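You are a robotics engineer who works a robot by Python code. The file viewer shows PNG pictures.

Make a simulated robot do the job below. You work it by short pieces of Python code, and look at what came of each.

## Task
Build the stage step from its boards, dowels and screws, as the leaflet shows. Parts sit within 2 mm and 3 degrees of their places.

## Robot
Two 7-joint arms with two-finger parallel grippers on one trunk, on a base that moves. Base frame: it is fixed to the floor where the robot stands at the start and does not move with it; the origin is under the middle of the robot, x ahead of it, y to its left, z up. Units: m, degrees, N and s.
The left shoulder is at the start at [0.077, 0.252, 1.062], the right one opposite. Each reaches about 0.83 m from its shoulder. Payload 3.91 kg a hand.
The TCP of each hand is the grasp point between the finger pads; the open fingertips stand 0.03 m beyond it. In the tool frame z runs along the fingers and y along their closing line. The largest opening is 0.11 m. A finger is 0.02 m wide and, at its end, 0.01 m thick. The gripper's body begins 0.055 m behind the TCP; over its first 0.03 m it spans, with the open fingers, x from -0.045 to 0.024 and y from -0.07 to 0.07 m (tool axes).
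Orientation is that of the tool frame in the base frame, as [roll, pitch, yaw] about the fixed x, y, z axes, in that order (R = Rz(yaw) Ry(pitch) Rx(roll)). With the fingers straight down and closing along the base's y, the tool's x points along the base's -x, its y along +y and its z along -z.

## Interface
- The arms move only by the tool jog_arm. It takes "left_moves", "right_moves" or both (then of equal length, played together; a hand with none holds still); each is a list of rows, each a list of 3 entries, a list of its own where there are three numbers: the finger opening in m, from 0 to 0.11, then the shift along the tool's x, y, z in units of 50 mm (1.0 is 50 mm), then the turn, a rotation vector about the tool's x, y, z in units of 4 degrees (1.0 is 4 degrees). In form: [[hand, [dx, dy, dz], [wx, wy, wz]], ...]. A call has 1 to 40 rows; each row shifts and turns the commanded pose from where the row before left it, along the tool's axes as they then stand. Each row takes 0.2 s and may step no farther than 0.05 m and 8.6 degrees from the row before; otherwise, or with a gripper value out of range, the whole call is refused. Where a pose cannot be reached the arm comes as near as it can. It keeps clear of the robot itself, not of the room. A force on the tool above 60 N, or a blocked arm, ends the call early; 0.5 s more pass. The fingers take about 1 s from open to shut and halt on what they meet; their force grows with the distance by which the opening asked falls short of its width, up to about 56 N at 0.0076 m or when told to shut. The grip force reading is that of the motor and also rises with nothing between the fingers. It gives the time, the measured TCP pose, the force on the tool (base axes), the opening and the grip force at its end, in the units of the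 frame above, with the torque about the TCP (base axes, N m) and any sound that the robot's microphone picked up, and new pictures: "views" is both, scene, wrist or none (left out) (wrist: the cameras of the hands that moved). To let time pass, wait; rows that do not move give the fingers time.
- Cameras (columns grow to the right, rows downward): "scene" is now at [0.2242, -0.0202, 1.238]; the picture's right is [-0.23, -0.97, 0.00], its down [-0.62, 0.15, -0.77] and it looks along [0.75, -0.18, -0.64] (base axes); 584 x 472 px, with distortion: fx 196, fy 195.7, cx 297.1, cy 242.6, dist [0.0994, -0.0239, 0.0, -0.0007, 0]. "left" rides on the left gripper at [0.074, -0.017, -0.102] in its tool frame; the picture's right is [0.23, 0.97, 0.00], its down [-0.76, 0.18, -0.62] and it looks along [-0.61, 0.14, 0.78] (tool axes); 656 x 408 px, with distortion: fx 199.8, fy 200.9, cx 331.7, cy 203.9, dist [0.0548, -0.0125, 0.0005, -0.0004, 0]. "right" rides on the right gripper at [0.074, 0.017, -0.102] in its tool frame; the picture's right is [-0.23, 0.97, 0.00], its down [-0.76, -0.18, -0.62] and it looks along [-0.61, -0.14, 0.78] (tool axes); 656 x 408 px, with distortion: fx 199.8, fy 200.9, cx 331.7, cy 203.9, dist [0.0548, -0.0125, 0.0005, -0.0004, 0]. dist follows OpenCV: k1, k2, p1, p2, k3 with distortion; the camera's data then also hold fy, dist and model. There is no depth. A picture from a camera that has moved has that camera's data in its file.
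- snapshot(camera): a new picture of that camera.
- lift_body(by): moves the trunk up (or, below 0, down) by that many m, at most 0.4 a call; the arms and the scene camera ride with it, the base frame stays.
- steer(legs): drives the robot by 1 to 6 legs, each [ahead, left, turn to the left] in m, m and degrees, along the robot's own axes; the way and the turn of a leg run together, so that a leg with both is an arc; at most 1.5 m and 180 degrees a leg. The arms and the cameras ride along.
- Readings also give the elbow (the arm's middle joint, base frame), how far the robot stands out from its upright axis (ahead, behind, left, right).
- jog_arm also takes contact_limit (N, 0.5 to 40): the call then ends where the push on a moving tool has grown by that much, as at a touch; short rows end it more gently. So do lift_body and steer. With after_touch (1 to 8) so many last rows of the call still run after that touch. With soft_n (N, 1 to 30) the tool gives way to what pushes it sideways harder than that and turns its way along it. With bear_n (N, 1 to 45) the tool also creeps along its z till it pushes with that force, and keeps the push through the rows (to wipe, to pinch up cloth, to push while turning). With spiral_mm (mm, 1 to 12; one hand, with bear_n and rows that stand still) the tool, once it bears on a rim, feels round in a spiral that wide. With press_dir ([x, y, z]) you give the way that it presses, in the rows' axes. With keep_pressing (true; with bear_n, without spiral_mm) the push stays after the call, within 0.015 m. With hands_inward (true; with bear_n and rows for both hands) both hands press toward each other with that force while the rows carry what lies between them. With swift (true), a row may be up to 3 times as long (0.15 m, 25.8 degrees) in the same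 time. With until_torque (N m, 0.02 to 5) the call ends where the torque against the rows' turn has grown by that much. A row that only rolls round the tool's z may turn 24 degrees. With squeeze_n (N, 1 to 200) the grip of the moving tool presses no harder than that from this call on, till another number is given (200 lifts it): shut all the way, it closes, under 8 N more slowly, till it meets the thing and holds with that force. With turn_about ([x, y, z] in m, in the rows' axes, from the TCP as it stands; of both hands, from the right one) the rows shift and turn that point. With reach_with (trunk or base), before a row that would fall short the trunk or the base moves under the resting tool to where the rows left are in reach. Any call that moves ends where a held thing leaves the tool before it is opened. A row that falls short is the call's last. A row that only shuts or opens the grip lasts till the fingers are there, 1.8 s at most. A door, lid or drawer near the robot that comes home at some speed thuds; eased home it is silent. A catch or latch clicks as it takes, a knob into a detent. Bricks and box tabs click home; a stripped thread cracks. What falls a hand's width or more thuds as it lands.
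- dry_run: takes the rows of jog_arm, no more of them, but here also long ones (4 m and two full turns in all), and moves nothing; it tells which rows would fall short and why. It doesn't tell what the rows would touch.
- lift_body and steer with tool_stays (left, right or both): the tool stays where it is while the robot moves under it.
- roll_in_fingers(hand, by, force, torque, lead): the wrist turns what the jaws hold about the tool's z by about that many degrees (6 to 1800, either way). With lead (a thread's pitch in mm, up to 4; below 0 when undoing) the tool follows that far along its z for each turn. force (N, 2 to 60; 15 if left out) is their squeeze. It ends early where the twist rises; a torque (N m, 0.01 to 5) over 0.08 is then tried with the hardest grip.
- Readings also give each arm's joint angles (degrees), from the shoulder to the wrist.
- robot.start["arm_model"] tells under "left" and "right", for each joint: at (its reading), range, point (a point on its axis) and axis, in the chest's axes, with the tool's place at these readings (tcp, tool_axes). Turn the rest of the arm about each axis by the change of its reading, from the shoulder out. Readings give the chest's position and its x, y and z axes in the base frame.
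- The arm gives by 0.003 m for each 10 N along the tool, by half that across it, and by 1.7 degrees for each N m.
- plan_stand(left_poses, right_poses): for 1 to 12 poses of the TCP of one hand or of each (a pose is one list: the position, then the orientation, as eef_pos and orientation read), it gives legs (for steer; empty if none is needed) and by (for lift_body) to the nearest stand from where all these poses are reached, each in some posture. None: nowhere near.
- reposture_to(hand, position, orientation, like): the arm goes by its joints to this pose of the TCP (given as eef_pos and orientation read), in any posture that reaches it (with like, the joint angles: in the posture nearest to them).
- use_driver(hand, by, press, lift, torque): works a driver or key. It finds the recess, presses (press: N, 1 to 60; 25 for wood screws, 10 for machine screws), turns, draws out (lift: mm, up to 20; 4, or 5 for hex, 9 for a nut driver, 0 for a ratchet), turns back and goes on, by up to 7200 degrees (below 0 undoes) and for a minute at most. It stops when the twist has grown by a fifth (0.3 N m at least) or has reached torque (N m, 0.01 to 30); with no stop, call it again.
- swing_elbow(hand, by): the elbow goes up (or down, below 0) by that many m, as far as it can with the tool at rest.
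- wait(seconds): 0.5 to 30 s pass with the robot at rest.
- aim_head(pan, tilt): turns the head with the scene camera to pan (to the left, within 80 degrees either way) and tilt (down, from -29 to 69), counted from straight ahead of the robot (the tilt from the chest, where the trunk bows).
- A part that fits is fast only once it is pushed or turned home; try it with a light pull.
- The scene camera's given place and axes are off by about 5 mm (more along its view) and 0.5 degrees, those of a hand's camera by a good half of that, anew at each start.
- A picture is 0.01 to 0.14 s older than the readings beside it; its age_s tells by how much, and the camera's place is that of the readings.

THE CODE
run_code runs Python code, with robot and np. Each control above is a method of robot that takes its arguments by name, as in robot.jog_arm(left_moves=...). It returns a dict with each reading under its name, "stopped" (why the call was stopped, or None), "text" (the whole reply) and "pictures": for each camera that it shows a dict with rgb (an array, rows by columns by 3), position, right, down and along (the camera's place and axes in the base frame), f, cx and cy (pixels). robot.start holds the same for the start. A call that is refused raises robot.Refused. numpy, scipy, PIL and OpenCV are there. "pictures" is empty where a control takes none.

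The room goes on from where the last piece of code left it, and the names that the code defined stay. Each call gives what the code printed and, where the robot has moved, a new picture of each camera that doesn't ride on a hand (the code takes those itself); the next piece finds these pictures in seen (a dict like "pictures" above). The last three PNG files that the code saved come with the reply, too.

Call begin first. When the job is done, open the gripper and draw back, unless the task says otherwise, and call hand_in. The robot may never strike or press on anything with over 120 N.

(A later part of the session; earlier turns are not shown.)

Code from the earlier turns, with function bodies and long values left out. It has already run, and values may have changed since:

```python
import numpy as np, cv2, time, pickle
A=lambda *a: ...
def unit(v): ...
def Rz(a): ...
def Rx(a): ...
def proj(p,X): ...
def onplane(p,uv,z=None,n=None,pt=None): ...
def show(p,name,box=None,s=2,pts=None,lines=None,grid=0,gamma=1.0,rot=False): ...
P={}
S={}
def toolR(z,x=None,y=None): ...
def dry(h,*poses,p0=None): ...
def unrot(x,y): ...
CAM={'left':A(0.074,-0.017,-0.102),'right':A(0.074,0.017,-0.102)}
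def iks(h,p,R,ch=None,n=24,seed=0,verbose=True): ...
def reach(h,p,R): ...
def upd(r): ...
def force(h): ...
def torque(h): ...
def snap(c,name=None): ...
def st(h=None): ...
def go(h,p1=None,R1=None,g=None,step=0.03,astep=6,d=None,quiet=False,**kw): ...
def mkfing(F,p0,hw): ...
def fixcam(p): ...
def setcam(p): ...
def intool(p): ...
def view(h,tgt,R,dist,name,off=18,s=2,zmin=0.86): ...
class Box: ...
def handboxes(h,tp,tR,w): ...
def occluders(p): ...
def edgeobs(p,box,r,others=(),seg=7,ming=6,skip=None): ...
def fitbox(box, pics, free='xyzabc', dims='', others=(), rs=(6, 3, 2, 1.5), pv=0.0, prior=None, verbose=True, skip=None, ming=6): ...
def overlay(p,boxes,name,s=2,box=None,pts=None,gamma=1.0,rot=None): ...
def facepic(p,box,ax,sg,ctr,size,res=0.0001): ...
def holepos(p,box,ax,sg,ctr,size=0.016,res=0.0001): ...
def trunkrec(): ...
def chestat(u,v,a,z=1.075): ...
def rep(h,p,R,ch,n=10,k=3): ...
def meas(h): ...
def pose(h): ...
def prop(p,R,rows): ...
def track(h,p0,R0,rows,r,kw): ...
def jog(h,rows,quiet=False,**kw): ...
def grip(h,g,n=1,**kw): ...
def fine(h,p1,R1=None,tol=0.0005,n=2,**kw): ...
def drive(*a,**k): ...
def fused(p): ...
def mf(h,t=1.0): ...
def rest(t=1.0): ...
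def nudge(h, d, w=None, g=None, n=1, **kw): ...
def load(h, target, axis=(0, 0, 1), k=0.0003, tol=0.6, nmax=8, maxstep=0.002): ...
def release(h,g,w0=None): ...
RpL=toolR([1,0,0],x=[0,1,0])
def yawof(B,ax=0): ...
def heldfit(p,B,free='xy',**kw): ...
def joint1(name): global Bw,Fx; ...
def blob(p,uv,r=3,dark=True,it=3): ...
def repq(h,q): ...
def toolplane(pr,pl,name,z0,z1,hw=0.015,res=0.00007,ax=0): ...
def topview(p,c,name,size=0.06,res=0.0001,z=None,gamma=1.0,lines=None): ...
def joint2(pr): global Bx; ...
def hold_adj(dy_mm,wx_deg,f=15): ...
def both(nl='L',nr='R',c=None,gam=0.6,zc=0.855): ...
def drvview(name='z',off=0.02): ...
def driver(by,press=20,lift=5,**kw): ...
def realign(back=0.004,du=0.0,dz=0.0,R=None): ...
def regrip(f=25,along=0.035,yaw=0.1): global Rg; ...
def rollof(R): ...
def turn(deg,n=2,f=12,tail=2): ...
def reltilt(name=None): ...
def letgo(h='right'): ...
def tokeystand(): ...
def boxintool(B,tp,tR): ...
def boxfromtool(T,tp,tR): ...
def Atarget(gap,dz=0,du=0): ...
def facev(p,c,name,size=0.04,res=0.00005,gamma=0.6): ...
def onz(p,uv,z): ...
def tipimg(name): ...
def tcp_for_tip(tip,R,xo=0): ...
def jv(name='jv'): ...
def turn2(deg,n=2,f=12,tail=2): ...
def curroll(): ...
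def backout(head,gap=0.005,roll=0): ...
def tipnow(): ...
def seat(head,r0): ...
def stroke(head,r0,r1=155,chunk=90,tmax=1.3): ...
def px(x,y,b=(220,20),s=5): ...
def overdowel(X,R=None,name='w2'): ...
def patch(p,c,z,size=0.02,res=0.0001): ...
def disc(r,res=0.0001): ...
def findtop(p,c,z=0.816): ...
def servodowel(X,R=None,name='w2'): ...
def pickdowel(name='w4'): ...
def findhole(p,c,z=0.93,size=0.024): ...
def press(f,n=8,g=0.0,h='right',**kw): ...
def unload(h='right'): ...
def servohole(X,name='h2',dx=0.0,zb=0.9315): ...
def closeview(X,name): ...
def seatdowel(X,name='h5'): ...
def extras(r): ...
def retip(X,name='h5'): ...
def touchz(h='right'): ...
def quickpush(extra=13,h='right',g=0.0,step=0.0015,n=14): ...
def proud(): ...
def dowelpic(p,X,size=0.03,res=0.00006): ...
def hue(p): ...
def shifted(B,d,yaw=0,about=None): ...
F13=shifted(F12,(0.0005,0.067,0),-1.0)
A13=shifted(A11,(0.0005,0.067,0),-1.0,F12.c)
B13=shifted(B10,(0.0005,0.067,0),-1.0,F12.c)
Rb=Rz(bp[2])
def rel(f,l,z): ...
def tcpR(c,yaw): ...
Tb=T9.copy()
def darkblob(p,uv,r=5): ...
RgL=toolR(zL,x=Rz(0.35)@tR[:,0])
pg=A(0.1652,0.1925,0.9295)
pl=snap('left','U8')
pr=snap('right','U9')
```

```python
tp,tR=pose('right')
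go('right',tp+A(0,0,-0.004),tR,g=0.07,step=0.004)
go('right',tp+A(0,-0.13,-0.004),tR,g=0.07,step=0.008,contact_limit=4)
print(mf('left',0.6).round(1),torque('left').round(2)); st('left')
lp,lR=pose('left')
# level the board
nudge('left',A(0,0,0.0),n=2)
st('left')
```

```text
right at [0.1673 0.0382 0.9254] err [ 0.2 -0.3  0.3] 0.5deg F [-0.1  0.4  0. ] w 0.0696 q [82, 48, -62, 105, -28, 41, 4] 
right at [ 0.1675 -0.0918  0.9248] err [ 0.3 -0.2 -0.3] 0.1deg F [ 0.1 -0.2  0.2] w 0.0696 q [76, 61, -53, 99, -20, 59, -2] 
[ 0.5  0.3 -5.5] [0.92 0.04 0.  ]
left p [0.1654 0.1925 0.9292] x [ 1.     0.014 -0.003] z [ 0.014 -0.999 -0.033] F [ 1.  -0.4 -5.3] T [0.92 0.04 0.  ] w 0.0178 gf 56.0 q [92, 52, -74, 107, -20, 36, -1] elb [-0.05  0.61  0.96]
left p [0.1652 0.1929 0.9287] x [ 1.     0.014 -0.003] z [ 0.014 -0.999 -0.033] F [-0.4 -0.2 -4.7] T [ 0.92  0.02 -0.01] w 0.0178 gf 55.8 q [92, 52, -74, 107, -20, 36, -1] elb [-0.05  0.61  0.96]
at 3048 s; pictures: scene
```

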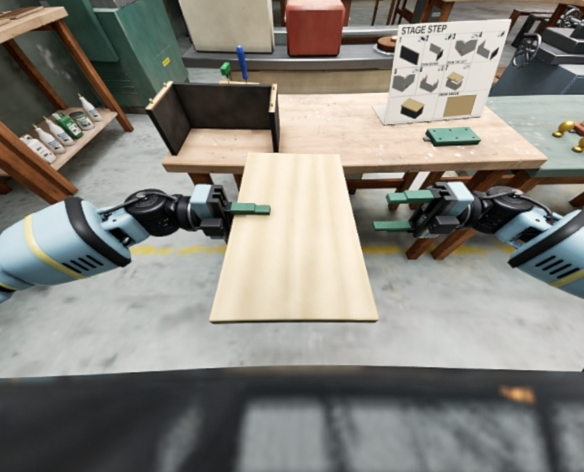

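```python
RlevL=toolR(unit(A(0.014,-1,0)),x=[1,0.014,0])
fine('left',A(0.165,0.1925,0.94),RlevL); print(mf('left',0.6).round(1),torque('left').round(2)); st('left')
Rpr=toolR(A(0,1,0),x=[0,0,-1]); Rmr=toolR(A(0,1,0),x=unit(A(1,0,-1)))
go('right',A(0.167,-0.10,0.89),Rmr,g=0.11)
go('right',A(0.167,-0.06,0.85),Rpr,g=0.11)
upd(robot.wait(seconds=0.5))
pr=snap('right','U10')
lp,lR=pose('left')
def topin(lp,lR):
    B=Tb.copy(); B.c=lp+0.077*lR[:,2]; B.R=np.column_stack([lR[:,2],lR[:,0],lR[:,1]]); return B
Td=topin(lp,lR); print(Td,np.linalg.det(Td.R))
HT=np.array([[0.189,-0.009,-0.001],[0.189,-0.009,0.128],[-0.189,-0.009,-0.001],[-0.189,-0.009,0.128]])
overlay(pr,[Td],'U10',rot=True,gamma=0.7,pts=[lp+lR@h for h in HT])
```

```text
left fine [0.165  0.1925 0.9403] err [ 0.  -0.   0.3] 0.22deg F [ -0.8  -0.1 -10.6] q [91, 51, -72, 107, -19, 37, -1]
[  0.1  -0.1 -11.4] [0.93 0.03 0.02]
left p [0.165  0.1925 0.9403] x [1.    0.012 0.003] z [ 0.012 -1.     0.   ] F [ -1.    0.4 -11.4] T [0.93 0.03 0.02] w 0.0178 gf 56.0 q [91, 52, -72, 107, -19, 37, -2] elb [-0.05  0.61  0.96]
right at [ 0.1668 -0.0995  0.8908] err [-0.2  0.5  0.8] 0.3deg F [-0.6  0.1  0. ] w 0.1096 q [80, 62, -64, 96, -13, 59, 33] 
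right at [ 0.1669 -0.0596  0.8503] err [-0.1  0.4  0.3] 0.2deg F [-0.4  0.2 -0.3] w 0.1096 q [84, 58, -75, 94, -10, 55, 70] 
Box(c=[166.  115.5 940.3] x=[ 0.0122 -0.9999  0.    ] y=[0.9999 0.0122 0.0035] z=[-0.0035 -0.      1.    ] dim=[233. 412.  18.]) 0.9999999999999994
at 3057 s; pictures: scene, U10.png
```

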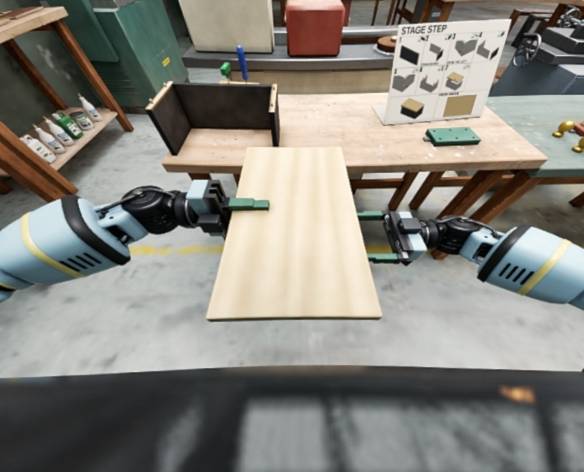

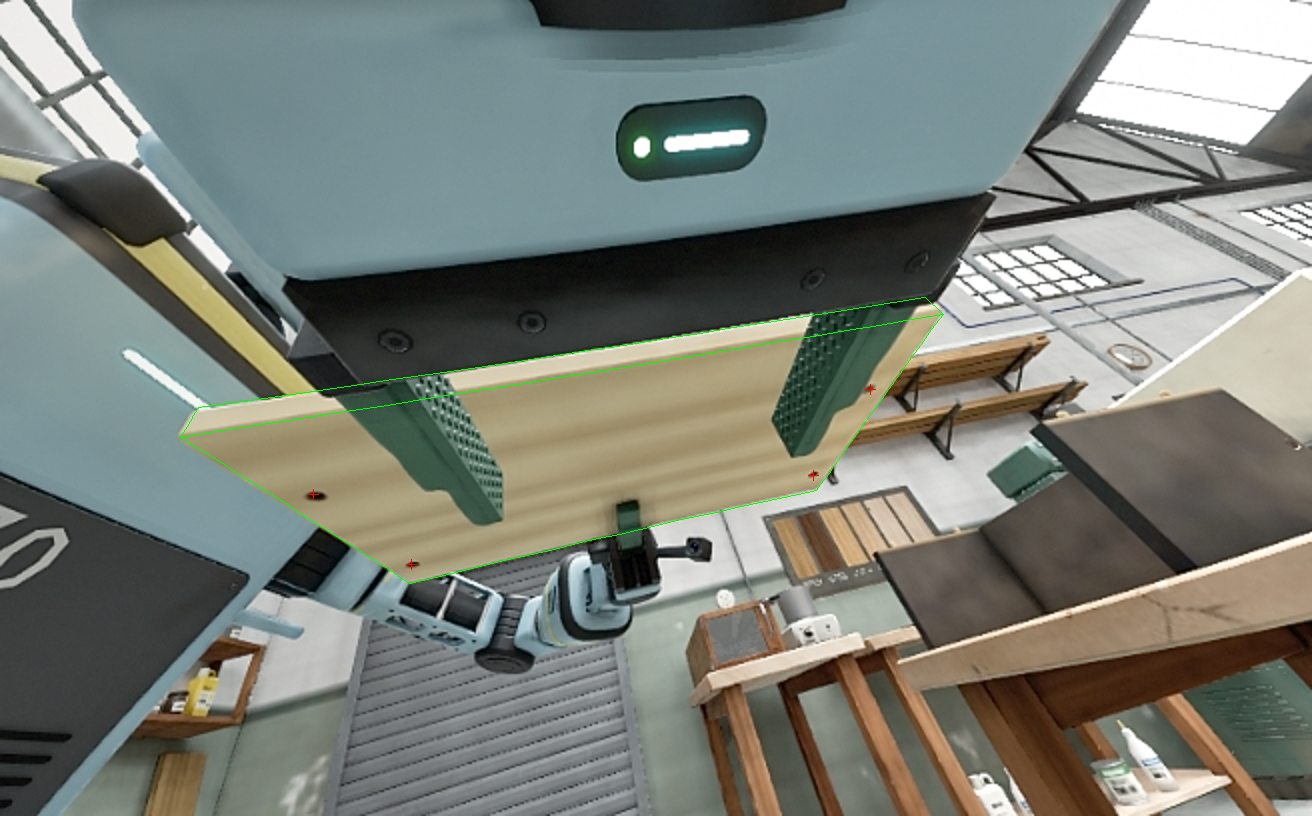

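```python
pics=[P['U10']]
go('right',A(0.167,-0.01,0.80),Rx(12)@Rpr,g=0.11); upd(robot.wait(seconds=0.5)); pics.append(snap('right','U11'))
lp,lR=pose('left')
rs=[[3,4,4,7],[4,5,5,7]]
for p,rr in zip(pics,rs):
    out=[]
    for h,r in zip(HT,rr):
        q=darkblob(p,np.ravel(proj(p,lp+lR@h))[:2],r)
        X=onplane(p,q,n=lR[:,1],pt=lp-0.009*lR[:,1]); out.append((X-lp)@lR*1000)
    out=np.array(out); print(out.round(1)); print('rows',np.linalg.norm(out[0]-out[2]).round(1),np.linalg.norm(out[1]-out[3]).round(1),np.linalg.norm(out[0]-out[1]).round(1),np.linalg.norm(out[2]-out[3]).round(1))
overlay(pics[1],[Td],'U11',rot=True,gamma=0.7,pts=[lp+lR@h for h in HT])
```

```text
right at [ 0.1663 -0.0105  0.7997] err [-0.7 -0.5 -0.3] 0.5deg F [-0.8  0.4 -0.5] w 0.1096 q [75, 45, -73, 83, -2, 60, 57] 
[[ 188.5   -9.     0.5]
 [ 184.7   -9.   131.2]
 [-188.    -9.    -2.6]
 [-189.3   -9.   125. ]]
rows 376.5 374.1 130.7 127.6
[[ 189.1   -9.     1. ]
 [ 183.4   -9.   132.6]
 [-186.8   -9.    -2.4]
 [-188.1   -9.   125.1]]
rows 375.9 371.6 131.7 127.5
at 3058 s; pictures: scene, U11.png
```

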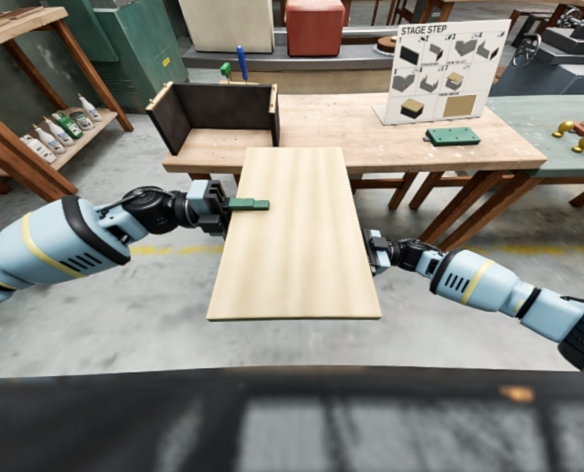

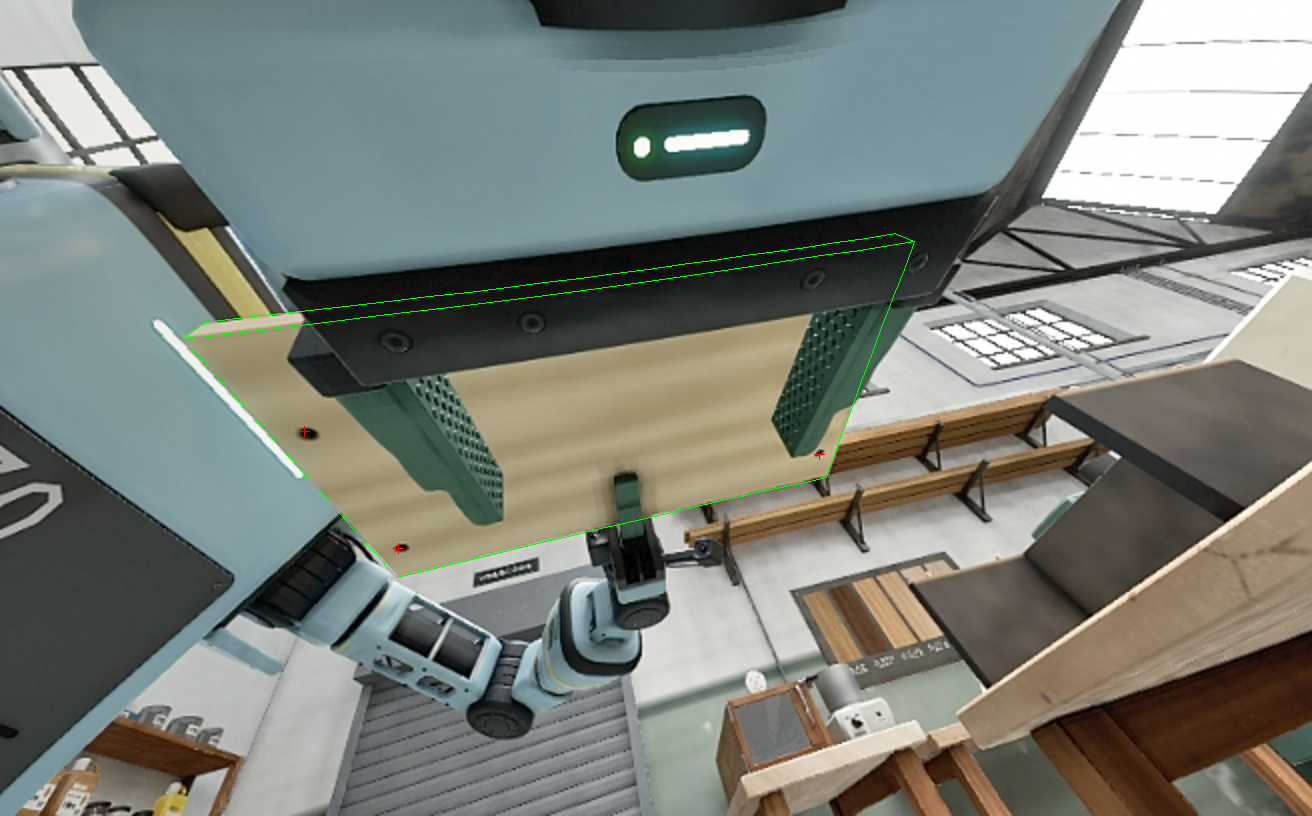

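```python
go('right',A(0.16,-0.10,0.83),Rpr,g=0.11)
go('right',A(0.14,-0.20,0.90),Rmr,g=0.11)
def tcpL(c,yaw):
    R=Rb@Rz(yaw)@RpL; return (c-0.077*R[:,2],R)
pathL=[tcpL(rel(0.50,0.04,0.96),-90),tcpL(rel(0.56,0.08,0.98),-60),tcpL(rel(0.62,0.13,0.99),-30),tcpL(rel(0.67,0.18,1.0),0)]
dry('left',*pathL)
for bu in (0.04,0.08):
    ch=chestat(bu,0.20,0)
    print(bu); iks('left',A(0.644,0.381,0.955),RpL,ch=ch)
```

```text
right at [ 0.1591 -0.0995  0.8289] err [-0.9  0.5 -1.1] 0.5deg F [0.4 0.5 0.4] w 0.1096 q [81, 60, -75, 91, -8, 61, 66] 
right at [ 0.1404 -0.2014  0.9008] err [ 0.4 -1.4  0.8] 0.4deg F [ 0.2  1.3 -0.4] w 0.1096 q [76, 73, -61, 91, -8, 74, 29] 
10 every row is in reach
0.04
    left [51, 12, -22, 122, -21, -54, -58] marg 22 elbow [0.25 0.51 0.76]
    left [71, 37, -51, 122, -23, -67, -23] marg 22 elbow [0.31 0.64 0.86]
    left [-46, 141, 55, 122, -11, -83, 28] marg 6 elbow [0.39 0.64 1.1 ]
0.08
    left [64, 37, -47, 130, -25, -70, -28] marg 14 elbow [0.32 0.63 0.84]
    left [-46, 139, 54, 130, -12, -90, 27] marg 8 elbow [0.42 0.65 1.1 ]
    left [119, 46, -109, 130, 163, 86, -165] marg 1 elbow [0.41 0.67 1.04]
at 3062 s; pictures: scene
```

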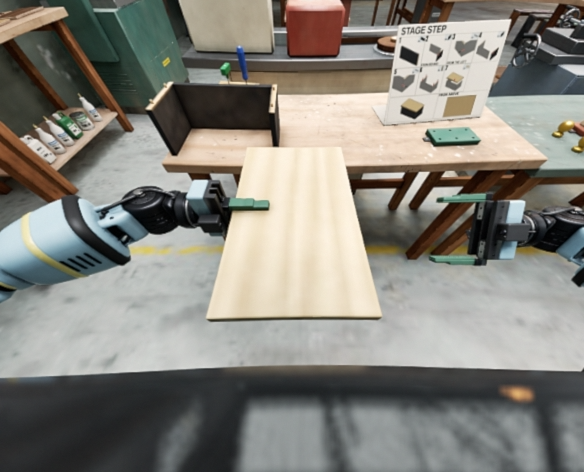

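```python
for pp,RR in pathL:
    go('left',pp,RR,step=0.008,astep=1.5)
print(torque('left')); st('left'); st('right')
```

```text
left at [0.1773 0.2328 0.9604] err [-0.1  0.1  0.4] 0.4deg F [ -0.2   0.6 -11.2] w 0.0178 q [92, 55, -69, 105, -17, 43, 0] 
left at [0.1991 0.263  0.9803] err [0.4 0.6 0.3] 0.6deg F [ -1.3   0.5 -12.2] w 0.0178 q [90, 65, -68, 121, -16, 7, 1] 
left at [0.2311 0.2845 0.9906] err [0.7 0.  0.6] 0.2deg F [  0.1  -0.4 -11.5] w 0.0178 q [98, 63, -77, 130, -14, -37, -1] 
left at [0.2698 0.2961 0.9983] err [-0.3 -0.1 -1.7] 0.6deg F [ -0.2   0.2 -11.7] w 0.0178 q [98, 46, -74, 127, -13, -78, -8] 
[0.0001 0.8956 0.1   ]
left p [0.2698 0.2961 0.9983] x [-0.01   1.    -0.007] z [ 1.     0.01  -0.007] F [ -0.2   0.2 -11.7] T [0.  0.9 0.1] w 0.0178 gf 55.8 q [98, 46, -74, 127, -13, -78, -8] elb [-0.02  0.59  0.97]
right p [ 0.1404 -0.2014  0.9008] x [ 0.708 -0.002 -0.706] z [0.003 1.    0.   ] F [-0.2  0.  -0.7] T [ 0.    0.02 -0.01] w 0.1096 gf 0.1 q [79, 73, -64, 91, -8, 74, 29] elb [-0.15 -0.45  0.99]
at 3078 s; pictures: scene
```

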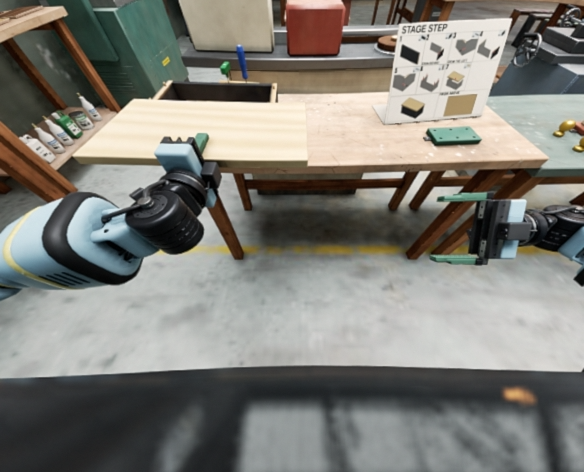

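```python
go('left',rel(0.60,0.18,1.02),Rb@RpL,step=0.008,astep=1.5)
drive(-0.15,0.20,0); st('left')
ps=snap('scene','sc'); lp,lR=pose('left'); overlay(ps,[topin(lp,lR),F13,A13,B13],'sc')
ch=chestat(0.04,0.20,0)
def camview(C,yaw,tilt=0,h='right'):
    z=Rz(yaw)@A(np.cos(np.radians(tilt)),0,-np.sin(np.radians(tilt)))
    R=toolR(z,x=[0,0,-1]); return A(C)-R@CAM[h],R
for C,yaw in [((0.70,0.02,0.90),90),((0.68,0.02,0.90),70),((0.47,0.15,0.89),40),((0.52,0.08,0.89),50)]:
    pp,RR=camview(C,yaw); print(C,yaw,pp); iks('right',pp,RR,ch=ch)
```

```text
left at [0.2768 0.2964 1.0195] err [-0.2  0.2 -0.5] 0.3deg F [  0.2  -0.3 -12.3] w 0.0178 q [100, 46, -73, 126, -10, -77, -10] 
drive None [-0.1567  0.1996  0.2   ] {'stops so far': '1, the hardest at 113 N'}
left p [0.448  0.3837 1.021 ] x [-0.009  1.     0.003] z [1.    0.009 0.003] F [ -0.4  -0.2 -11.7] T [-0.04  0.93 -0.01] w 0.0178 gf 55.8 q [100, 46, -73, 126, -10, -77, -10] elb [0.16 0.67 0.98]
(0.7, 0.02, 0.9) 90 [0.717 0.122 0.974]
    right [106, 24, -70, 49, -20, 67, 90] marg 47 elbow [ 0.42 -0.16  0.98]
    right [91, 9, -17, 49, 108, -83, -74] marg 32 elbow [ 0.41 -0.1   0.92]
    right [127, 21, -125, 49, -146, -70, -113] marg 18 elbow [ 0.44 -0.15  1.07]
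    right [92, -8, 24, 49, 67, -102, -75] marg 13 elbow [ 0.42 -0.02  0.92]
(0.68, 0.02, 0.9) 70 [0.7309 0.11   0.974 ]
    right [104, 34, -73, 71, -17, 36, 91] marg 57 elbow [ 0.39 -0.22  0.98]
    right [88, 25, -40, 71, -58, 47, 112] marg 48 elbow [ 0.38 -0.18  0.91]
    right [81, 13, -16, 71, 98, -62, -61] marg 36 elbow [ 0.38 -0.12  0.87]
    right [128, 32, -118, 71, -139, -41, -124] marg 25 elbow [ 0.41 -0.21  1.08]
    right [82, -13, 23, 71, 61, -88, -66] marg 10 elbow [0.38 0.01 0.87]
(0.47, 0.15, 0.89) 40 [0.5591 0.2025 0.964 ]
    right [87, 35, -73, 127, -12, -46, 72] marg 17 elbow [ 0.36 -0.22  0.91]
    right [66, 24, -50, 127, 1, -44, 40] marg 17 elbow [ 0.31 -0.17  0.82]
    right [114, 36, -102, 127, 158, 54, -79] marg 6 elbow [ 0.4  -0.22  1.02]
    right [40, -18, -16, 127, -156, 57, 151] marg 5 elbow [0.19 0.06 0.76]
(0.52, 0.08, 0.89) 50 [0.5986 0.1472 0.964 ]
    right [94, 47, -75, 119, -8, -19, 78] marg 25 elbow [ 0.34 -0.27  0.95]
    right [83, 44, -61, 119, 13, -20, 50] marg 25 elbow [ 0.33 -0.26  0.91]
    right [56, 18, -23, 119, 50, -42, -13] marg 25 elbow [ 0.27 -0.14  0.78]
    right [121, 46, -107, 119, 140, 28, -56] marg 24 elbow [ 0.37 -0.27  1.05]
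    right [50, -4, -7, 119, -130, 61, 148] marg 19 elbow [ 0.25 -0.03  0.76]
    right [75, 40, -51, 119, -152, 22, -149] marg 12 elbow [ 0.31 -0.25  0.88]
    right [-51, 136, 62, 119, -46, -33, 134] marg 11 elbow [ 0.37 -0.26  1.08]
at 3081 s; pictures: scene, sc.png
```

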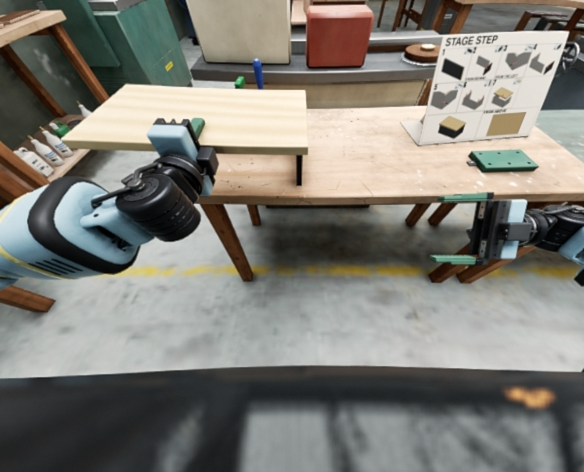

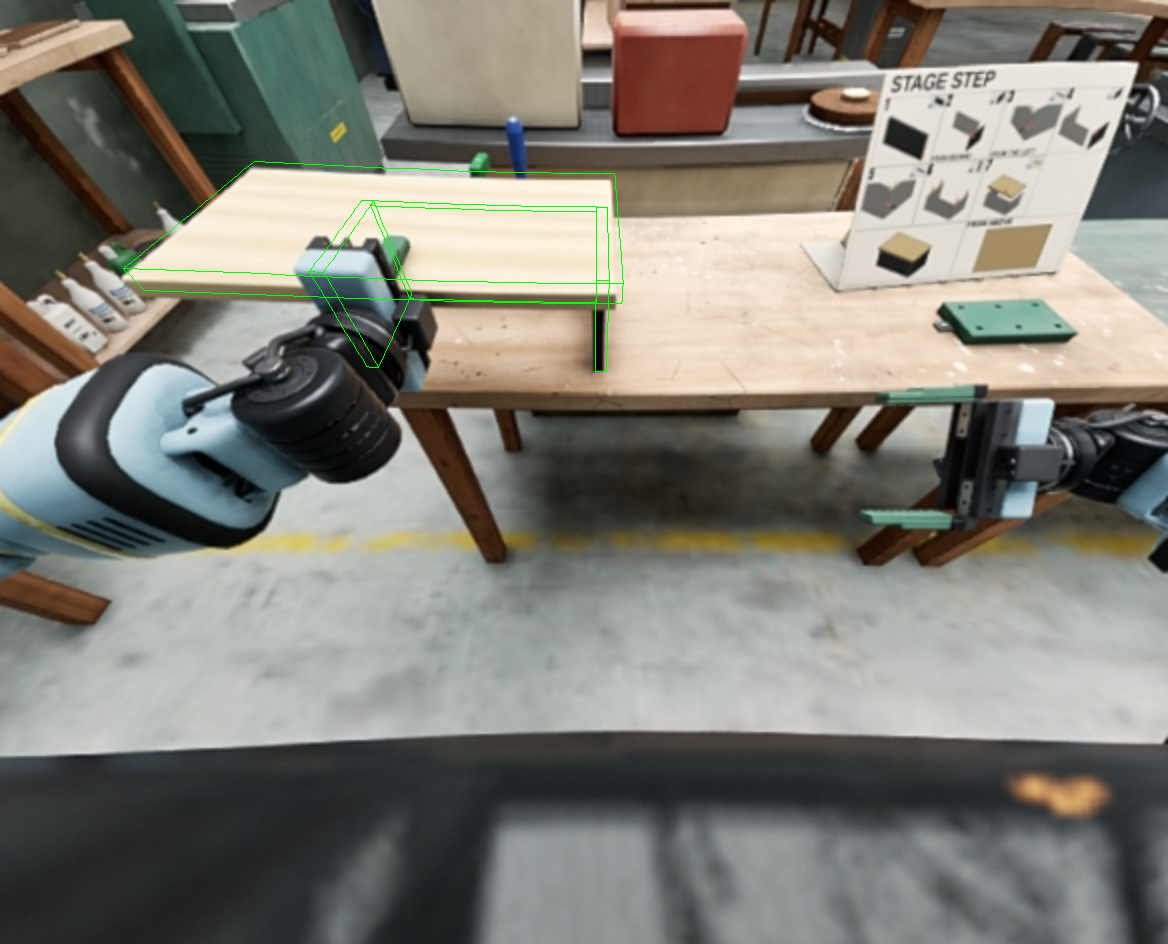

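```python
drive(0.02,0.20,0); st('left'); st('right')
pa,Ra=camview((0.56,-0.12,0.92),70)
pb,Rb2=camview((0.66,-0.02,0.93),75)
dry('right',(pa,Ra),(pb,Rb2))
go('right',pa,Ra,g=0.11,step=0.015,astep=4)
upd(robot.wait(seconds=0.5))
pr=snap('right','V0'); lp,lR=pose('left')
overlay(pr,[topin(lp,lR),F13,A13,B13],'V0',rot=True,gamma=0.7)
```

```text
drive None [ 0.0197  0.2011 -0.1   ] {'stops so far': '1, the hardest at 113 N'}
left p [0.6236 0.38   1.0176] x [-0.002  1.     0.003] z [1.    0.002 0.003] F [  0.   -1.1 -11. ] T [-0.05  0.91 -0.03] w 0.0178 gf 55.6 q [100, 46, -73, 126, -11, -77, -10] elb [0.33 0.67 0.98]
right p [ 0.4864 -0.1172  0.8998] x [ 0.711 -0.005 -0.703] z [ 0.005  1.    -0.002] F [-0.1 -0.3 -1.1] T [ 0.02  0.02 -0.01] w 0.1096 gf 0.0 q [79, 73, -64, 91, -8, 74, 28] elb [ 0.19 -0.36  0.99]
8 every row is in reach
right at [ 0.6097 -0.0301  0.995 ] err [-1.1 -0.2  1. ] 0.2deg F [ 0.   0.  -0.5] w 0.1096 q [99, 63, -71, 95, -9, 40, 89]
at 3087 s; pictures: scene, V0.png
```

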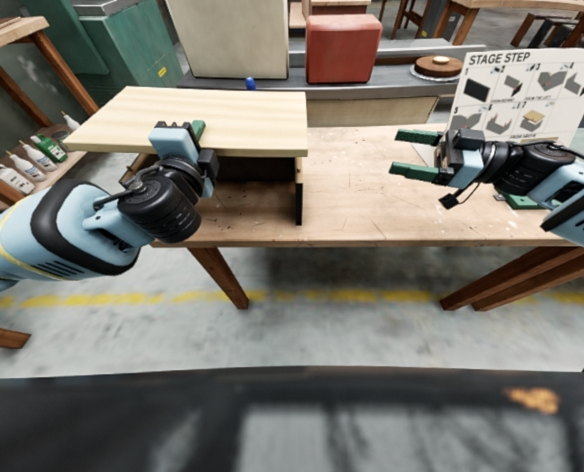

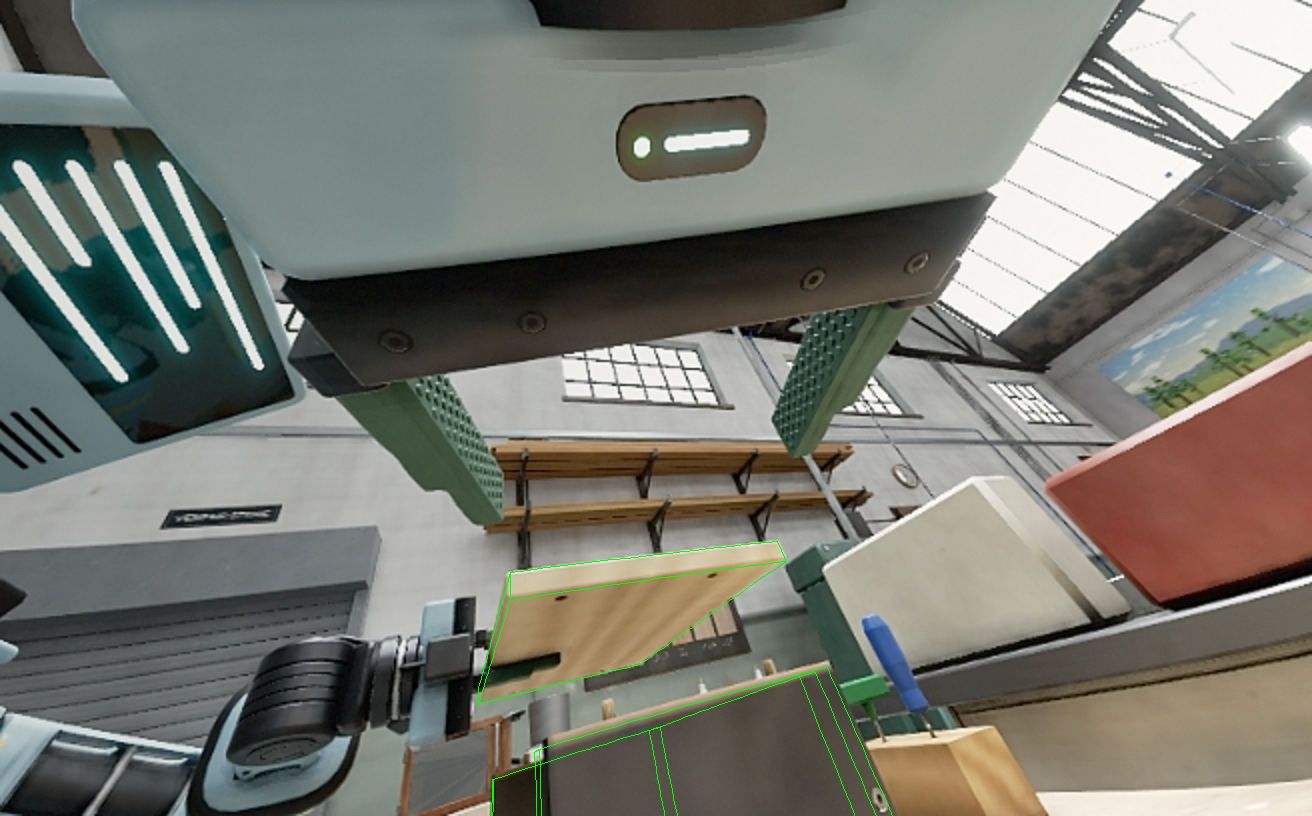

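```python
def handpts(p,R,g=0.11,h='right'):
    pts=[]
    for s in (-1,1):
        for z in np.linspace(-0.055,0.03,6):
            for x in (-0.01,0.01):
                for t in (0,0.018): pts.append((x,s*(g/2+t),z))
    for x in np.linspace(-0.047,0.026,4):
        for y in np.linspace(-0.08,0.08,7):
            for z in (-0.055,-0.085,-0.12): pts.append((x,y,z))
    c=CAM[h]
    for dx in (-0.02,0.022):
        for dy in (-0.022,0.022):
            for dz in (-0.03,0.012): pts.append((c[0]+dx,c[1]+dy,c[2]+dz))
    for z in (-0.15,-0.2,-0.25):
        for a in range(0,360,45): pts.append((0.05*np.cos(np.radians(a)),0.05*np.sin(np.radians(a)),z))
    return A(p)+np.array(pts)@R.T
def boxdist(B,X):
    d=np.abs((X-B.c)@B.R)-B.dim/2
    return (np.linalg.norm(np.clip(d,0,None),axis=1)+np.minimum(d.max(1),0)).min()
def clearance(p,R,g=0.11):
    X=handpts(p,R,g); lp,lR=pose('left'); L=handpts(lp,lR,0.018,'left')
    from scipy.spatial.distance import cdist
    return dict(top=boxdist(topin(lp,lR),X),side=boxdist(B13,X),left=cdist(X,L).min(),table=X[:,2].min()-0.78)
def pathclear(p1,R1,g=0.11):
    from scipy.spatial.transform import Rotation as Ro, Slerp
    p0,R0=pose('right'); sl=Slerp([0,1],Ro.from_matrix([R0,R1])); mn={}
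    for t in np.linspace(0,1,12):
        c=clearance(p0*(1-t)+p1*t,sl(t).as_matrix(),g)
        for k in c: mn[k]=min(mn.get(k,9),c[k])
    return {k:round(float(v),3) for k,v in mn.items()}
def look(C,yaw,tilt,name,g=0.11,minc=0.015):
    pp,RR=camview(C,yaw,tilt); c=pathclear(pp,RR,g); ok,t=reach('right',pp,RR)
    print(name,c,ok,'' if ok else t[:200])
    if min(c.values())<minc or not ok: print('  skipped'); return None
    go('right',pp,RR,g=g,step=0.012,astep=3,quiet=True); upd(robot.wait(seconds=0.5))
    return snap('right',name)
for C,yaw,tilt,nm in [((0.68,-0.02,0.97),80,12,'V1'),((0.52,0.0,0.97),60,12,'V2'),((0.42,0.10,0.97),35,12,'V3')]:
    p=look(C,yaw,tilt,nm)
    if p is not None: show(p,nm,rot=True,gamma=0.7)
```

```text
V1 {'top': 0.04, 'side': 0.092, 'left': 0.215, 'table': 0.119} True 
V2 {'top': 0.026, 'side': 0.086, 'left': 0.178, 'table': 0.165} True 
V3 {'top': 0.036, 'side': 0.096, 'left': 0.103, 'table': 0.166} True
at 3096 s; pictures: scene, V1.png, V2.png, V3.png
```

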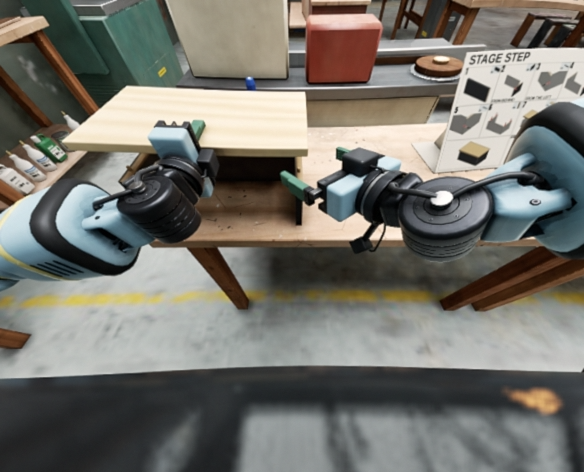

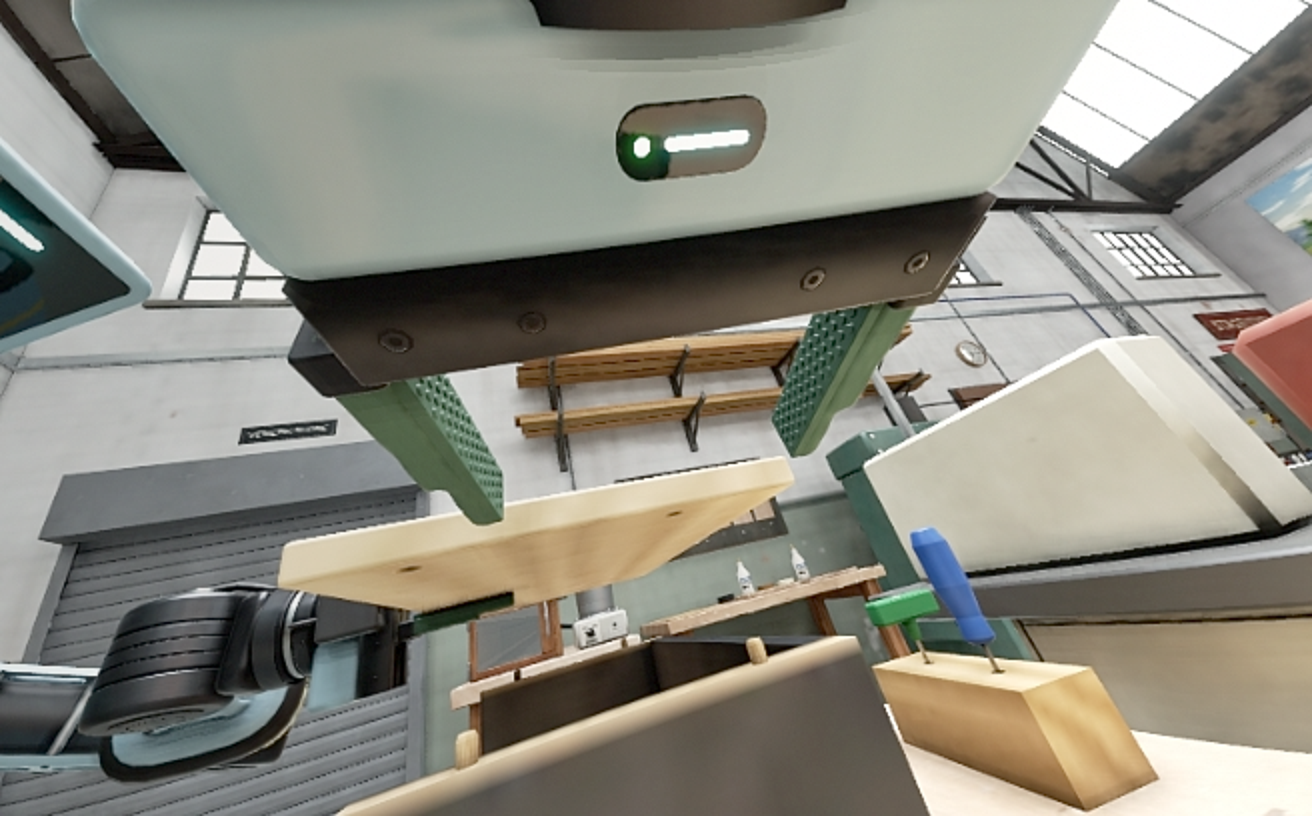

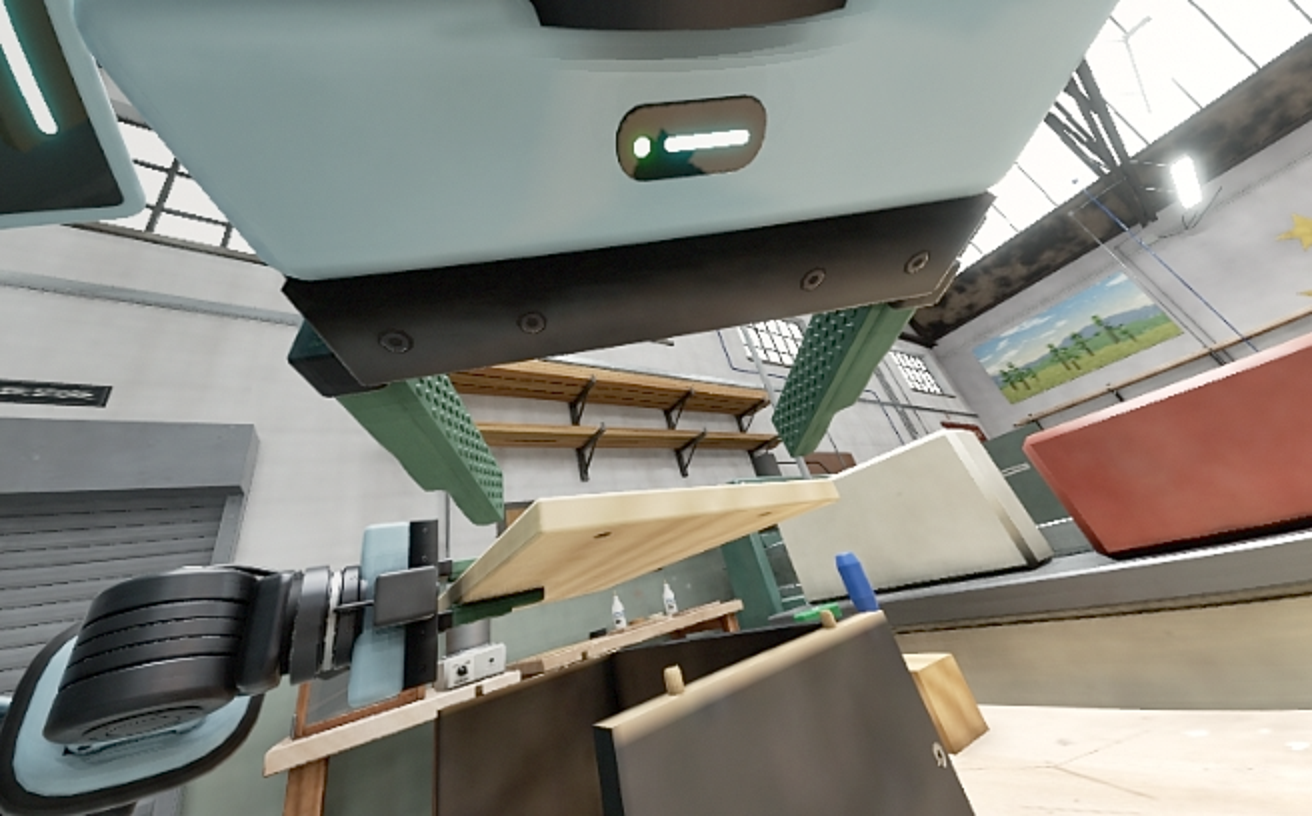

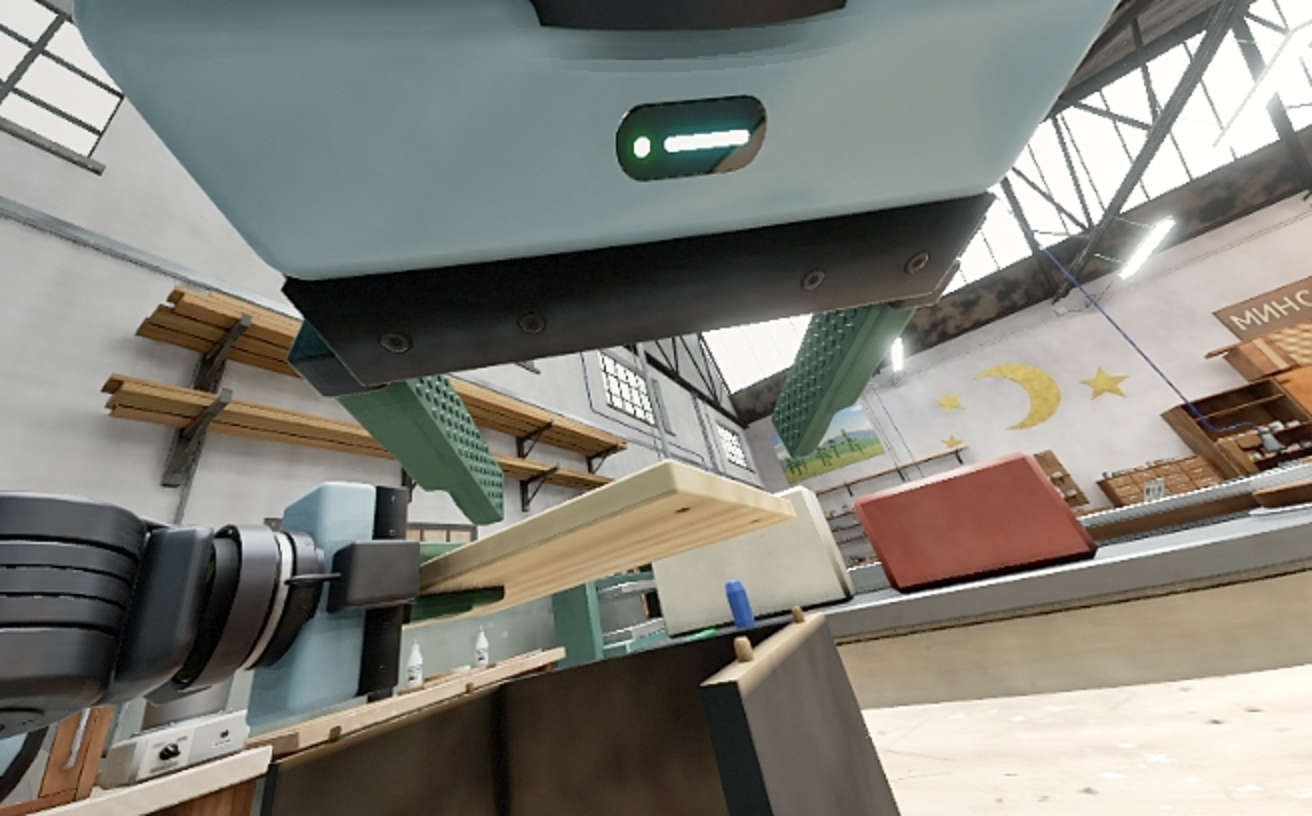

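```python
from scipy.optimize import least_squares
DW={'V1':[(467,733),(754,640),(517,671),(625,641)],'V2':[(672,668),(826,613),(479,686),(585,652)],'V3':[(741,639),(796,608),(335,727),(470,684)]}
HO={'V1':[(409,569),(673,513)],'V2':[(602,535),(765,513)],'V3':[(682,510),(755,521)]}
PAT=np.array([[0,-0.1889,0],[0.1288,-0.1889,0],[0,0.1889,0],[0.1288,0.1889,0]])  # BN,FN,BF,FF
def pr2(p,X): return np.ravel(proj(p,X))[:2]
def patt(x): return A(x[0],x[1],x[2])+PAT@Rz(x[3]).T
def res(x):
    X=patt(x); return np.concatenate([pr2(P[k],X[i])-A(unrot(*uv)) for k in DW for i,uv in enumerate(DW[k])])
s=least_squares(res,[0.643,0.381,0.9415,0],x_scale=[.001,.001,.001,.1]); print(s.x, res(s.x).reshape(3,4,2).round(1))
Ux=s.x; DT=patt(Ux); print(DT)
def tri2(obs):
    f=lambda X: np.concatenate([pr2(p,X)-A(uv) for p,uv in obs]); s=least_squares(f,[0.7,0.2,0.95],x_scale=0.001); return s.x,f(s.x)
lp,lR=pose('left')
for i in range(2):
    X,r=tri2([(P[k],unrot(*DW[k][i])) for k in DW]); print('dowel',X.round(4),r.round(1))
    X,r=tri2([(P[k],darkblob(P[k],unrot(*HO[k][i]),6)) for k in HO]); print('hole',X.round(4),r.round(1),((X-lp)@lR*1000).round(1))
```

```text
[0.6439 0.3789 0.9426 0.4437] [[[-0.1 -0.9]
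  [-0.3 -0.1]
  [-0.3  0.3]
  [ 0.7  1.2]]

 [[-0.1 -0.3]
  [ 0.3  1.1]
  [ 0.1  0.7]
  [ 0.5  0.7]]

 [[-0.  -0.3]
  [ 0.3 -0.2]
  [-0.3 -0.4]
  [ 0.3  0.5]]]
[[0.6454 0.19   0.9426]
 [0.7742 0.191  0.9426]
 [0.6424 0.5678 0.9426]
 [0.7712 0.5688 0.9426]]
dowel [0.6453 0.19   0.943 ] [-0.  -0.3 -0.   0.2  0.1  0.2]
hole [0.6223 0.193  1.0084] [ 0.1 -0.2 -0.2  0.4  0.2 -0.2] [-187.2   -7.6   -1.2]
dowel [0.7736 0.1905 0.9424] [-0.1 -0.4  0.2  0.9 -0.  -0.4]
hole [0.7509 0.1896 1.0057] [-1.4 -2.3  3.2  4.  -2.1 -1.3] [-190.8  -11.   127.4]
at 3096 s; pictures: none, as the robot has not moved
```

```python
Rt=Rz(0.75)@RpL; pt_=A(0.6449,0.378,0.960)
go('left',A(0.6449,0.378,0.99),Rt,step=0.006,astep=1)
go('left',pt_,Rt,step=0.004,contact_limit=4)
fine('left',pt_,Rt,tol=0.0004); st('left')
B13=shifted(B13,(0.002,-0.001,0))
for C,yaw,tilt,nm in [((0.46,0.12,0.90),35,0,'V4'),((0.54,0.02,0.90),60,0,'V5'),((0.70,0.02,0.90),85,0,'V6')]:
    p=look(C,yaw,tilt,nm,minc=0.012)
    if p is not None: show(p,nm,rot=True,gamma=0.8)
```

```text
left at [0.6451 0.3786 0.9895] err [ 0.2  0.6 -0.5] 0.3deg F [  0.3   0.4 -11.8] w 0.0178 q [97, 44, -74, 120, -15, -74, -8] 
left at [0.6447 0.3775 0.9606] err [-0.2 -0.5  0.6] 0.3deg F [ -0.3  -0.1 -12.1] w 0.0178 q [94, 43, -76, 119, -19, -74, -4] 
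left fine [0.6449 0.3779 0.96  ] err [ 0.  -0.1 -0. ] 0.21deg F [  0.1  -0.2 -11.6] q [94, 43, -76, 119, -19, -73, -4]
left p [0.6449 0.3779 0.96  ] x [-0.014  1.     0.003] z [1.    0.014 0.   ] F [  0.1  -0.2 -11.6] T [-0.02  0.91 -0.01] w 0.0178 gf 56.8 q [94, 43, -76, 119, -19, -73, -4] elb [0.33 0.66 0.95]
V4 {'top': 0.035, 'side': 0.057, 'left': 0.088, 'table': 0.098} True 
V5 {'top': 0.034, 'side': 0.051, 'left': 0.088, 'table': 0.098} True 
V6 {'top': 0.011, 'side': 0.04, 'left': 0.166, 'table': 0.097} True 
  skipped
at 3108 s; pictures: scene, V4.png, V5.png
```

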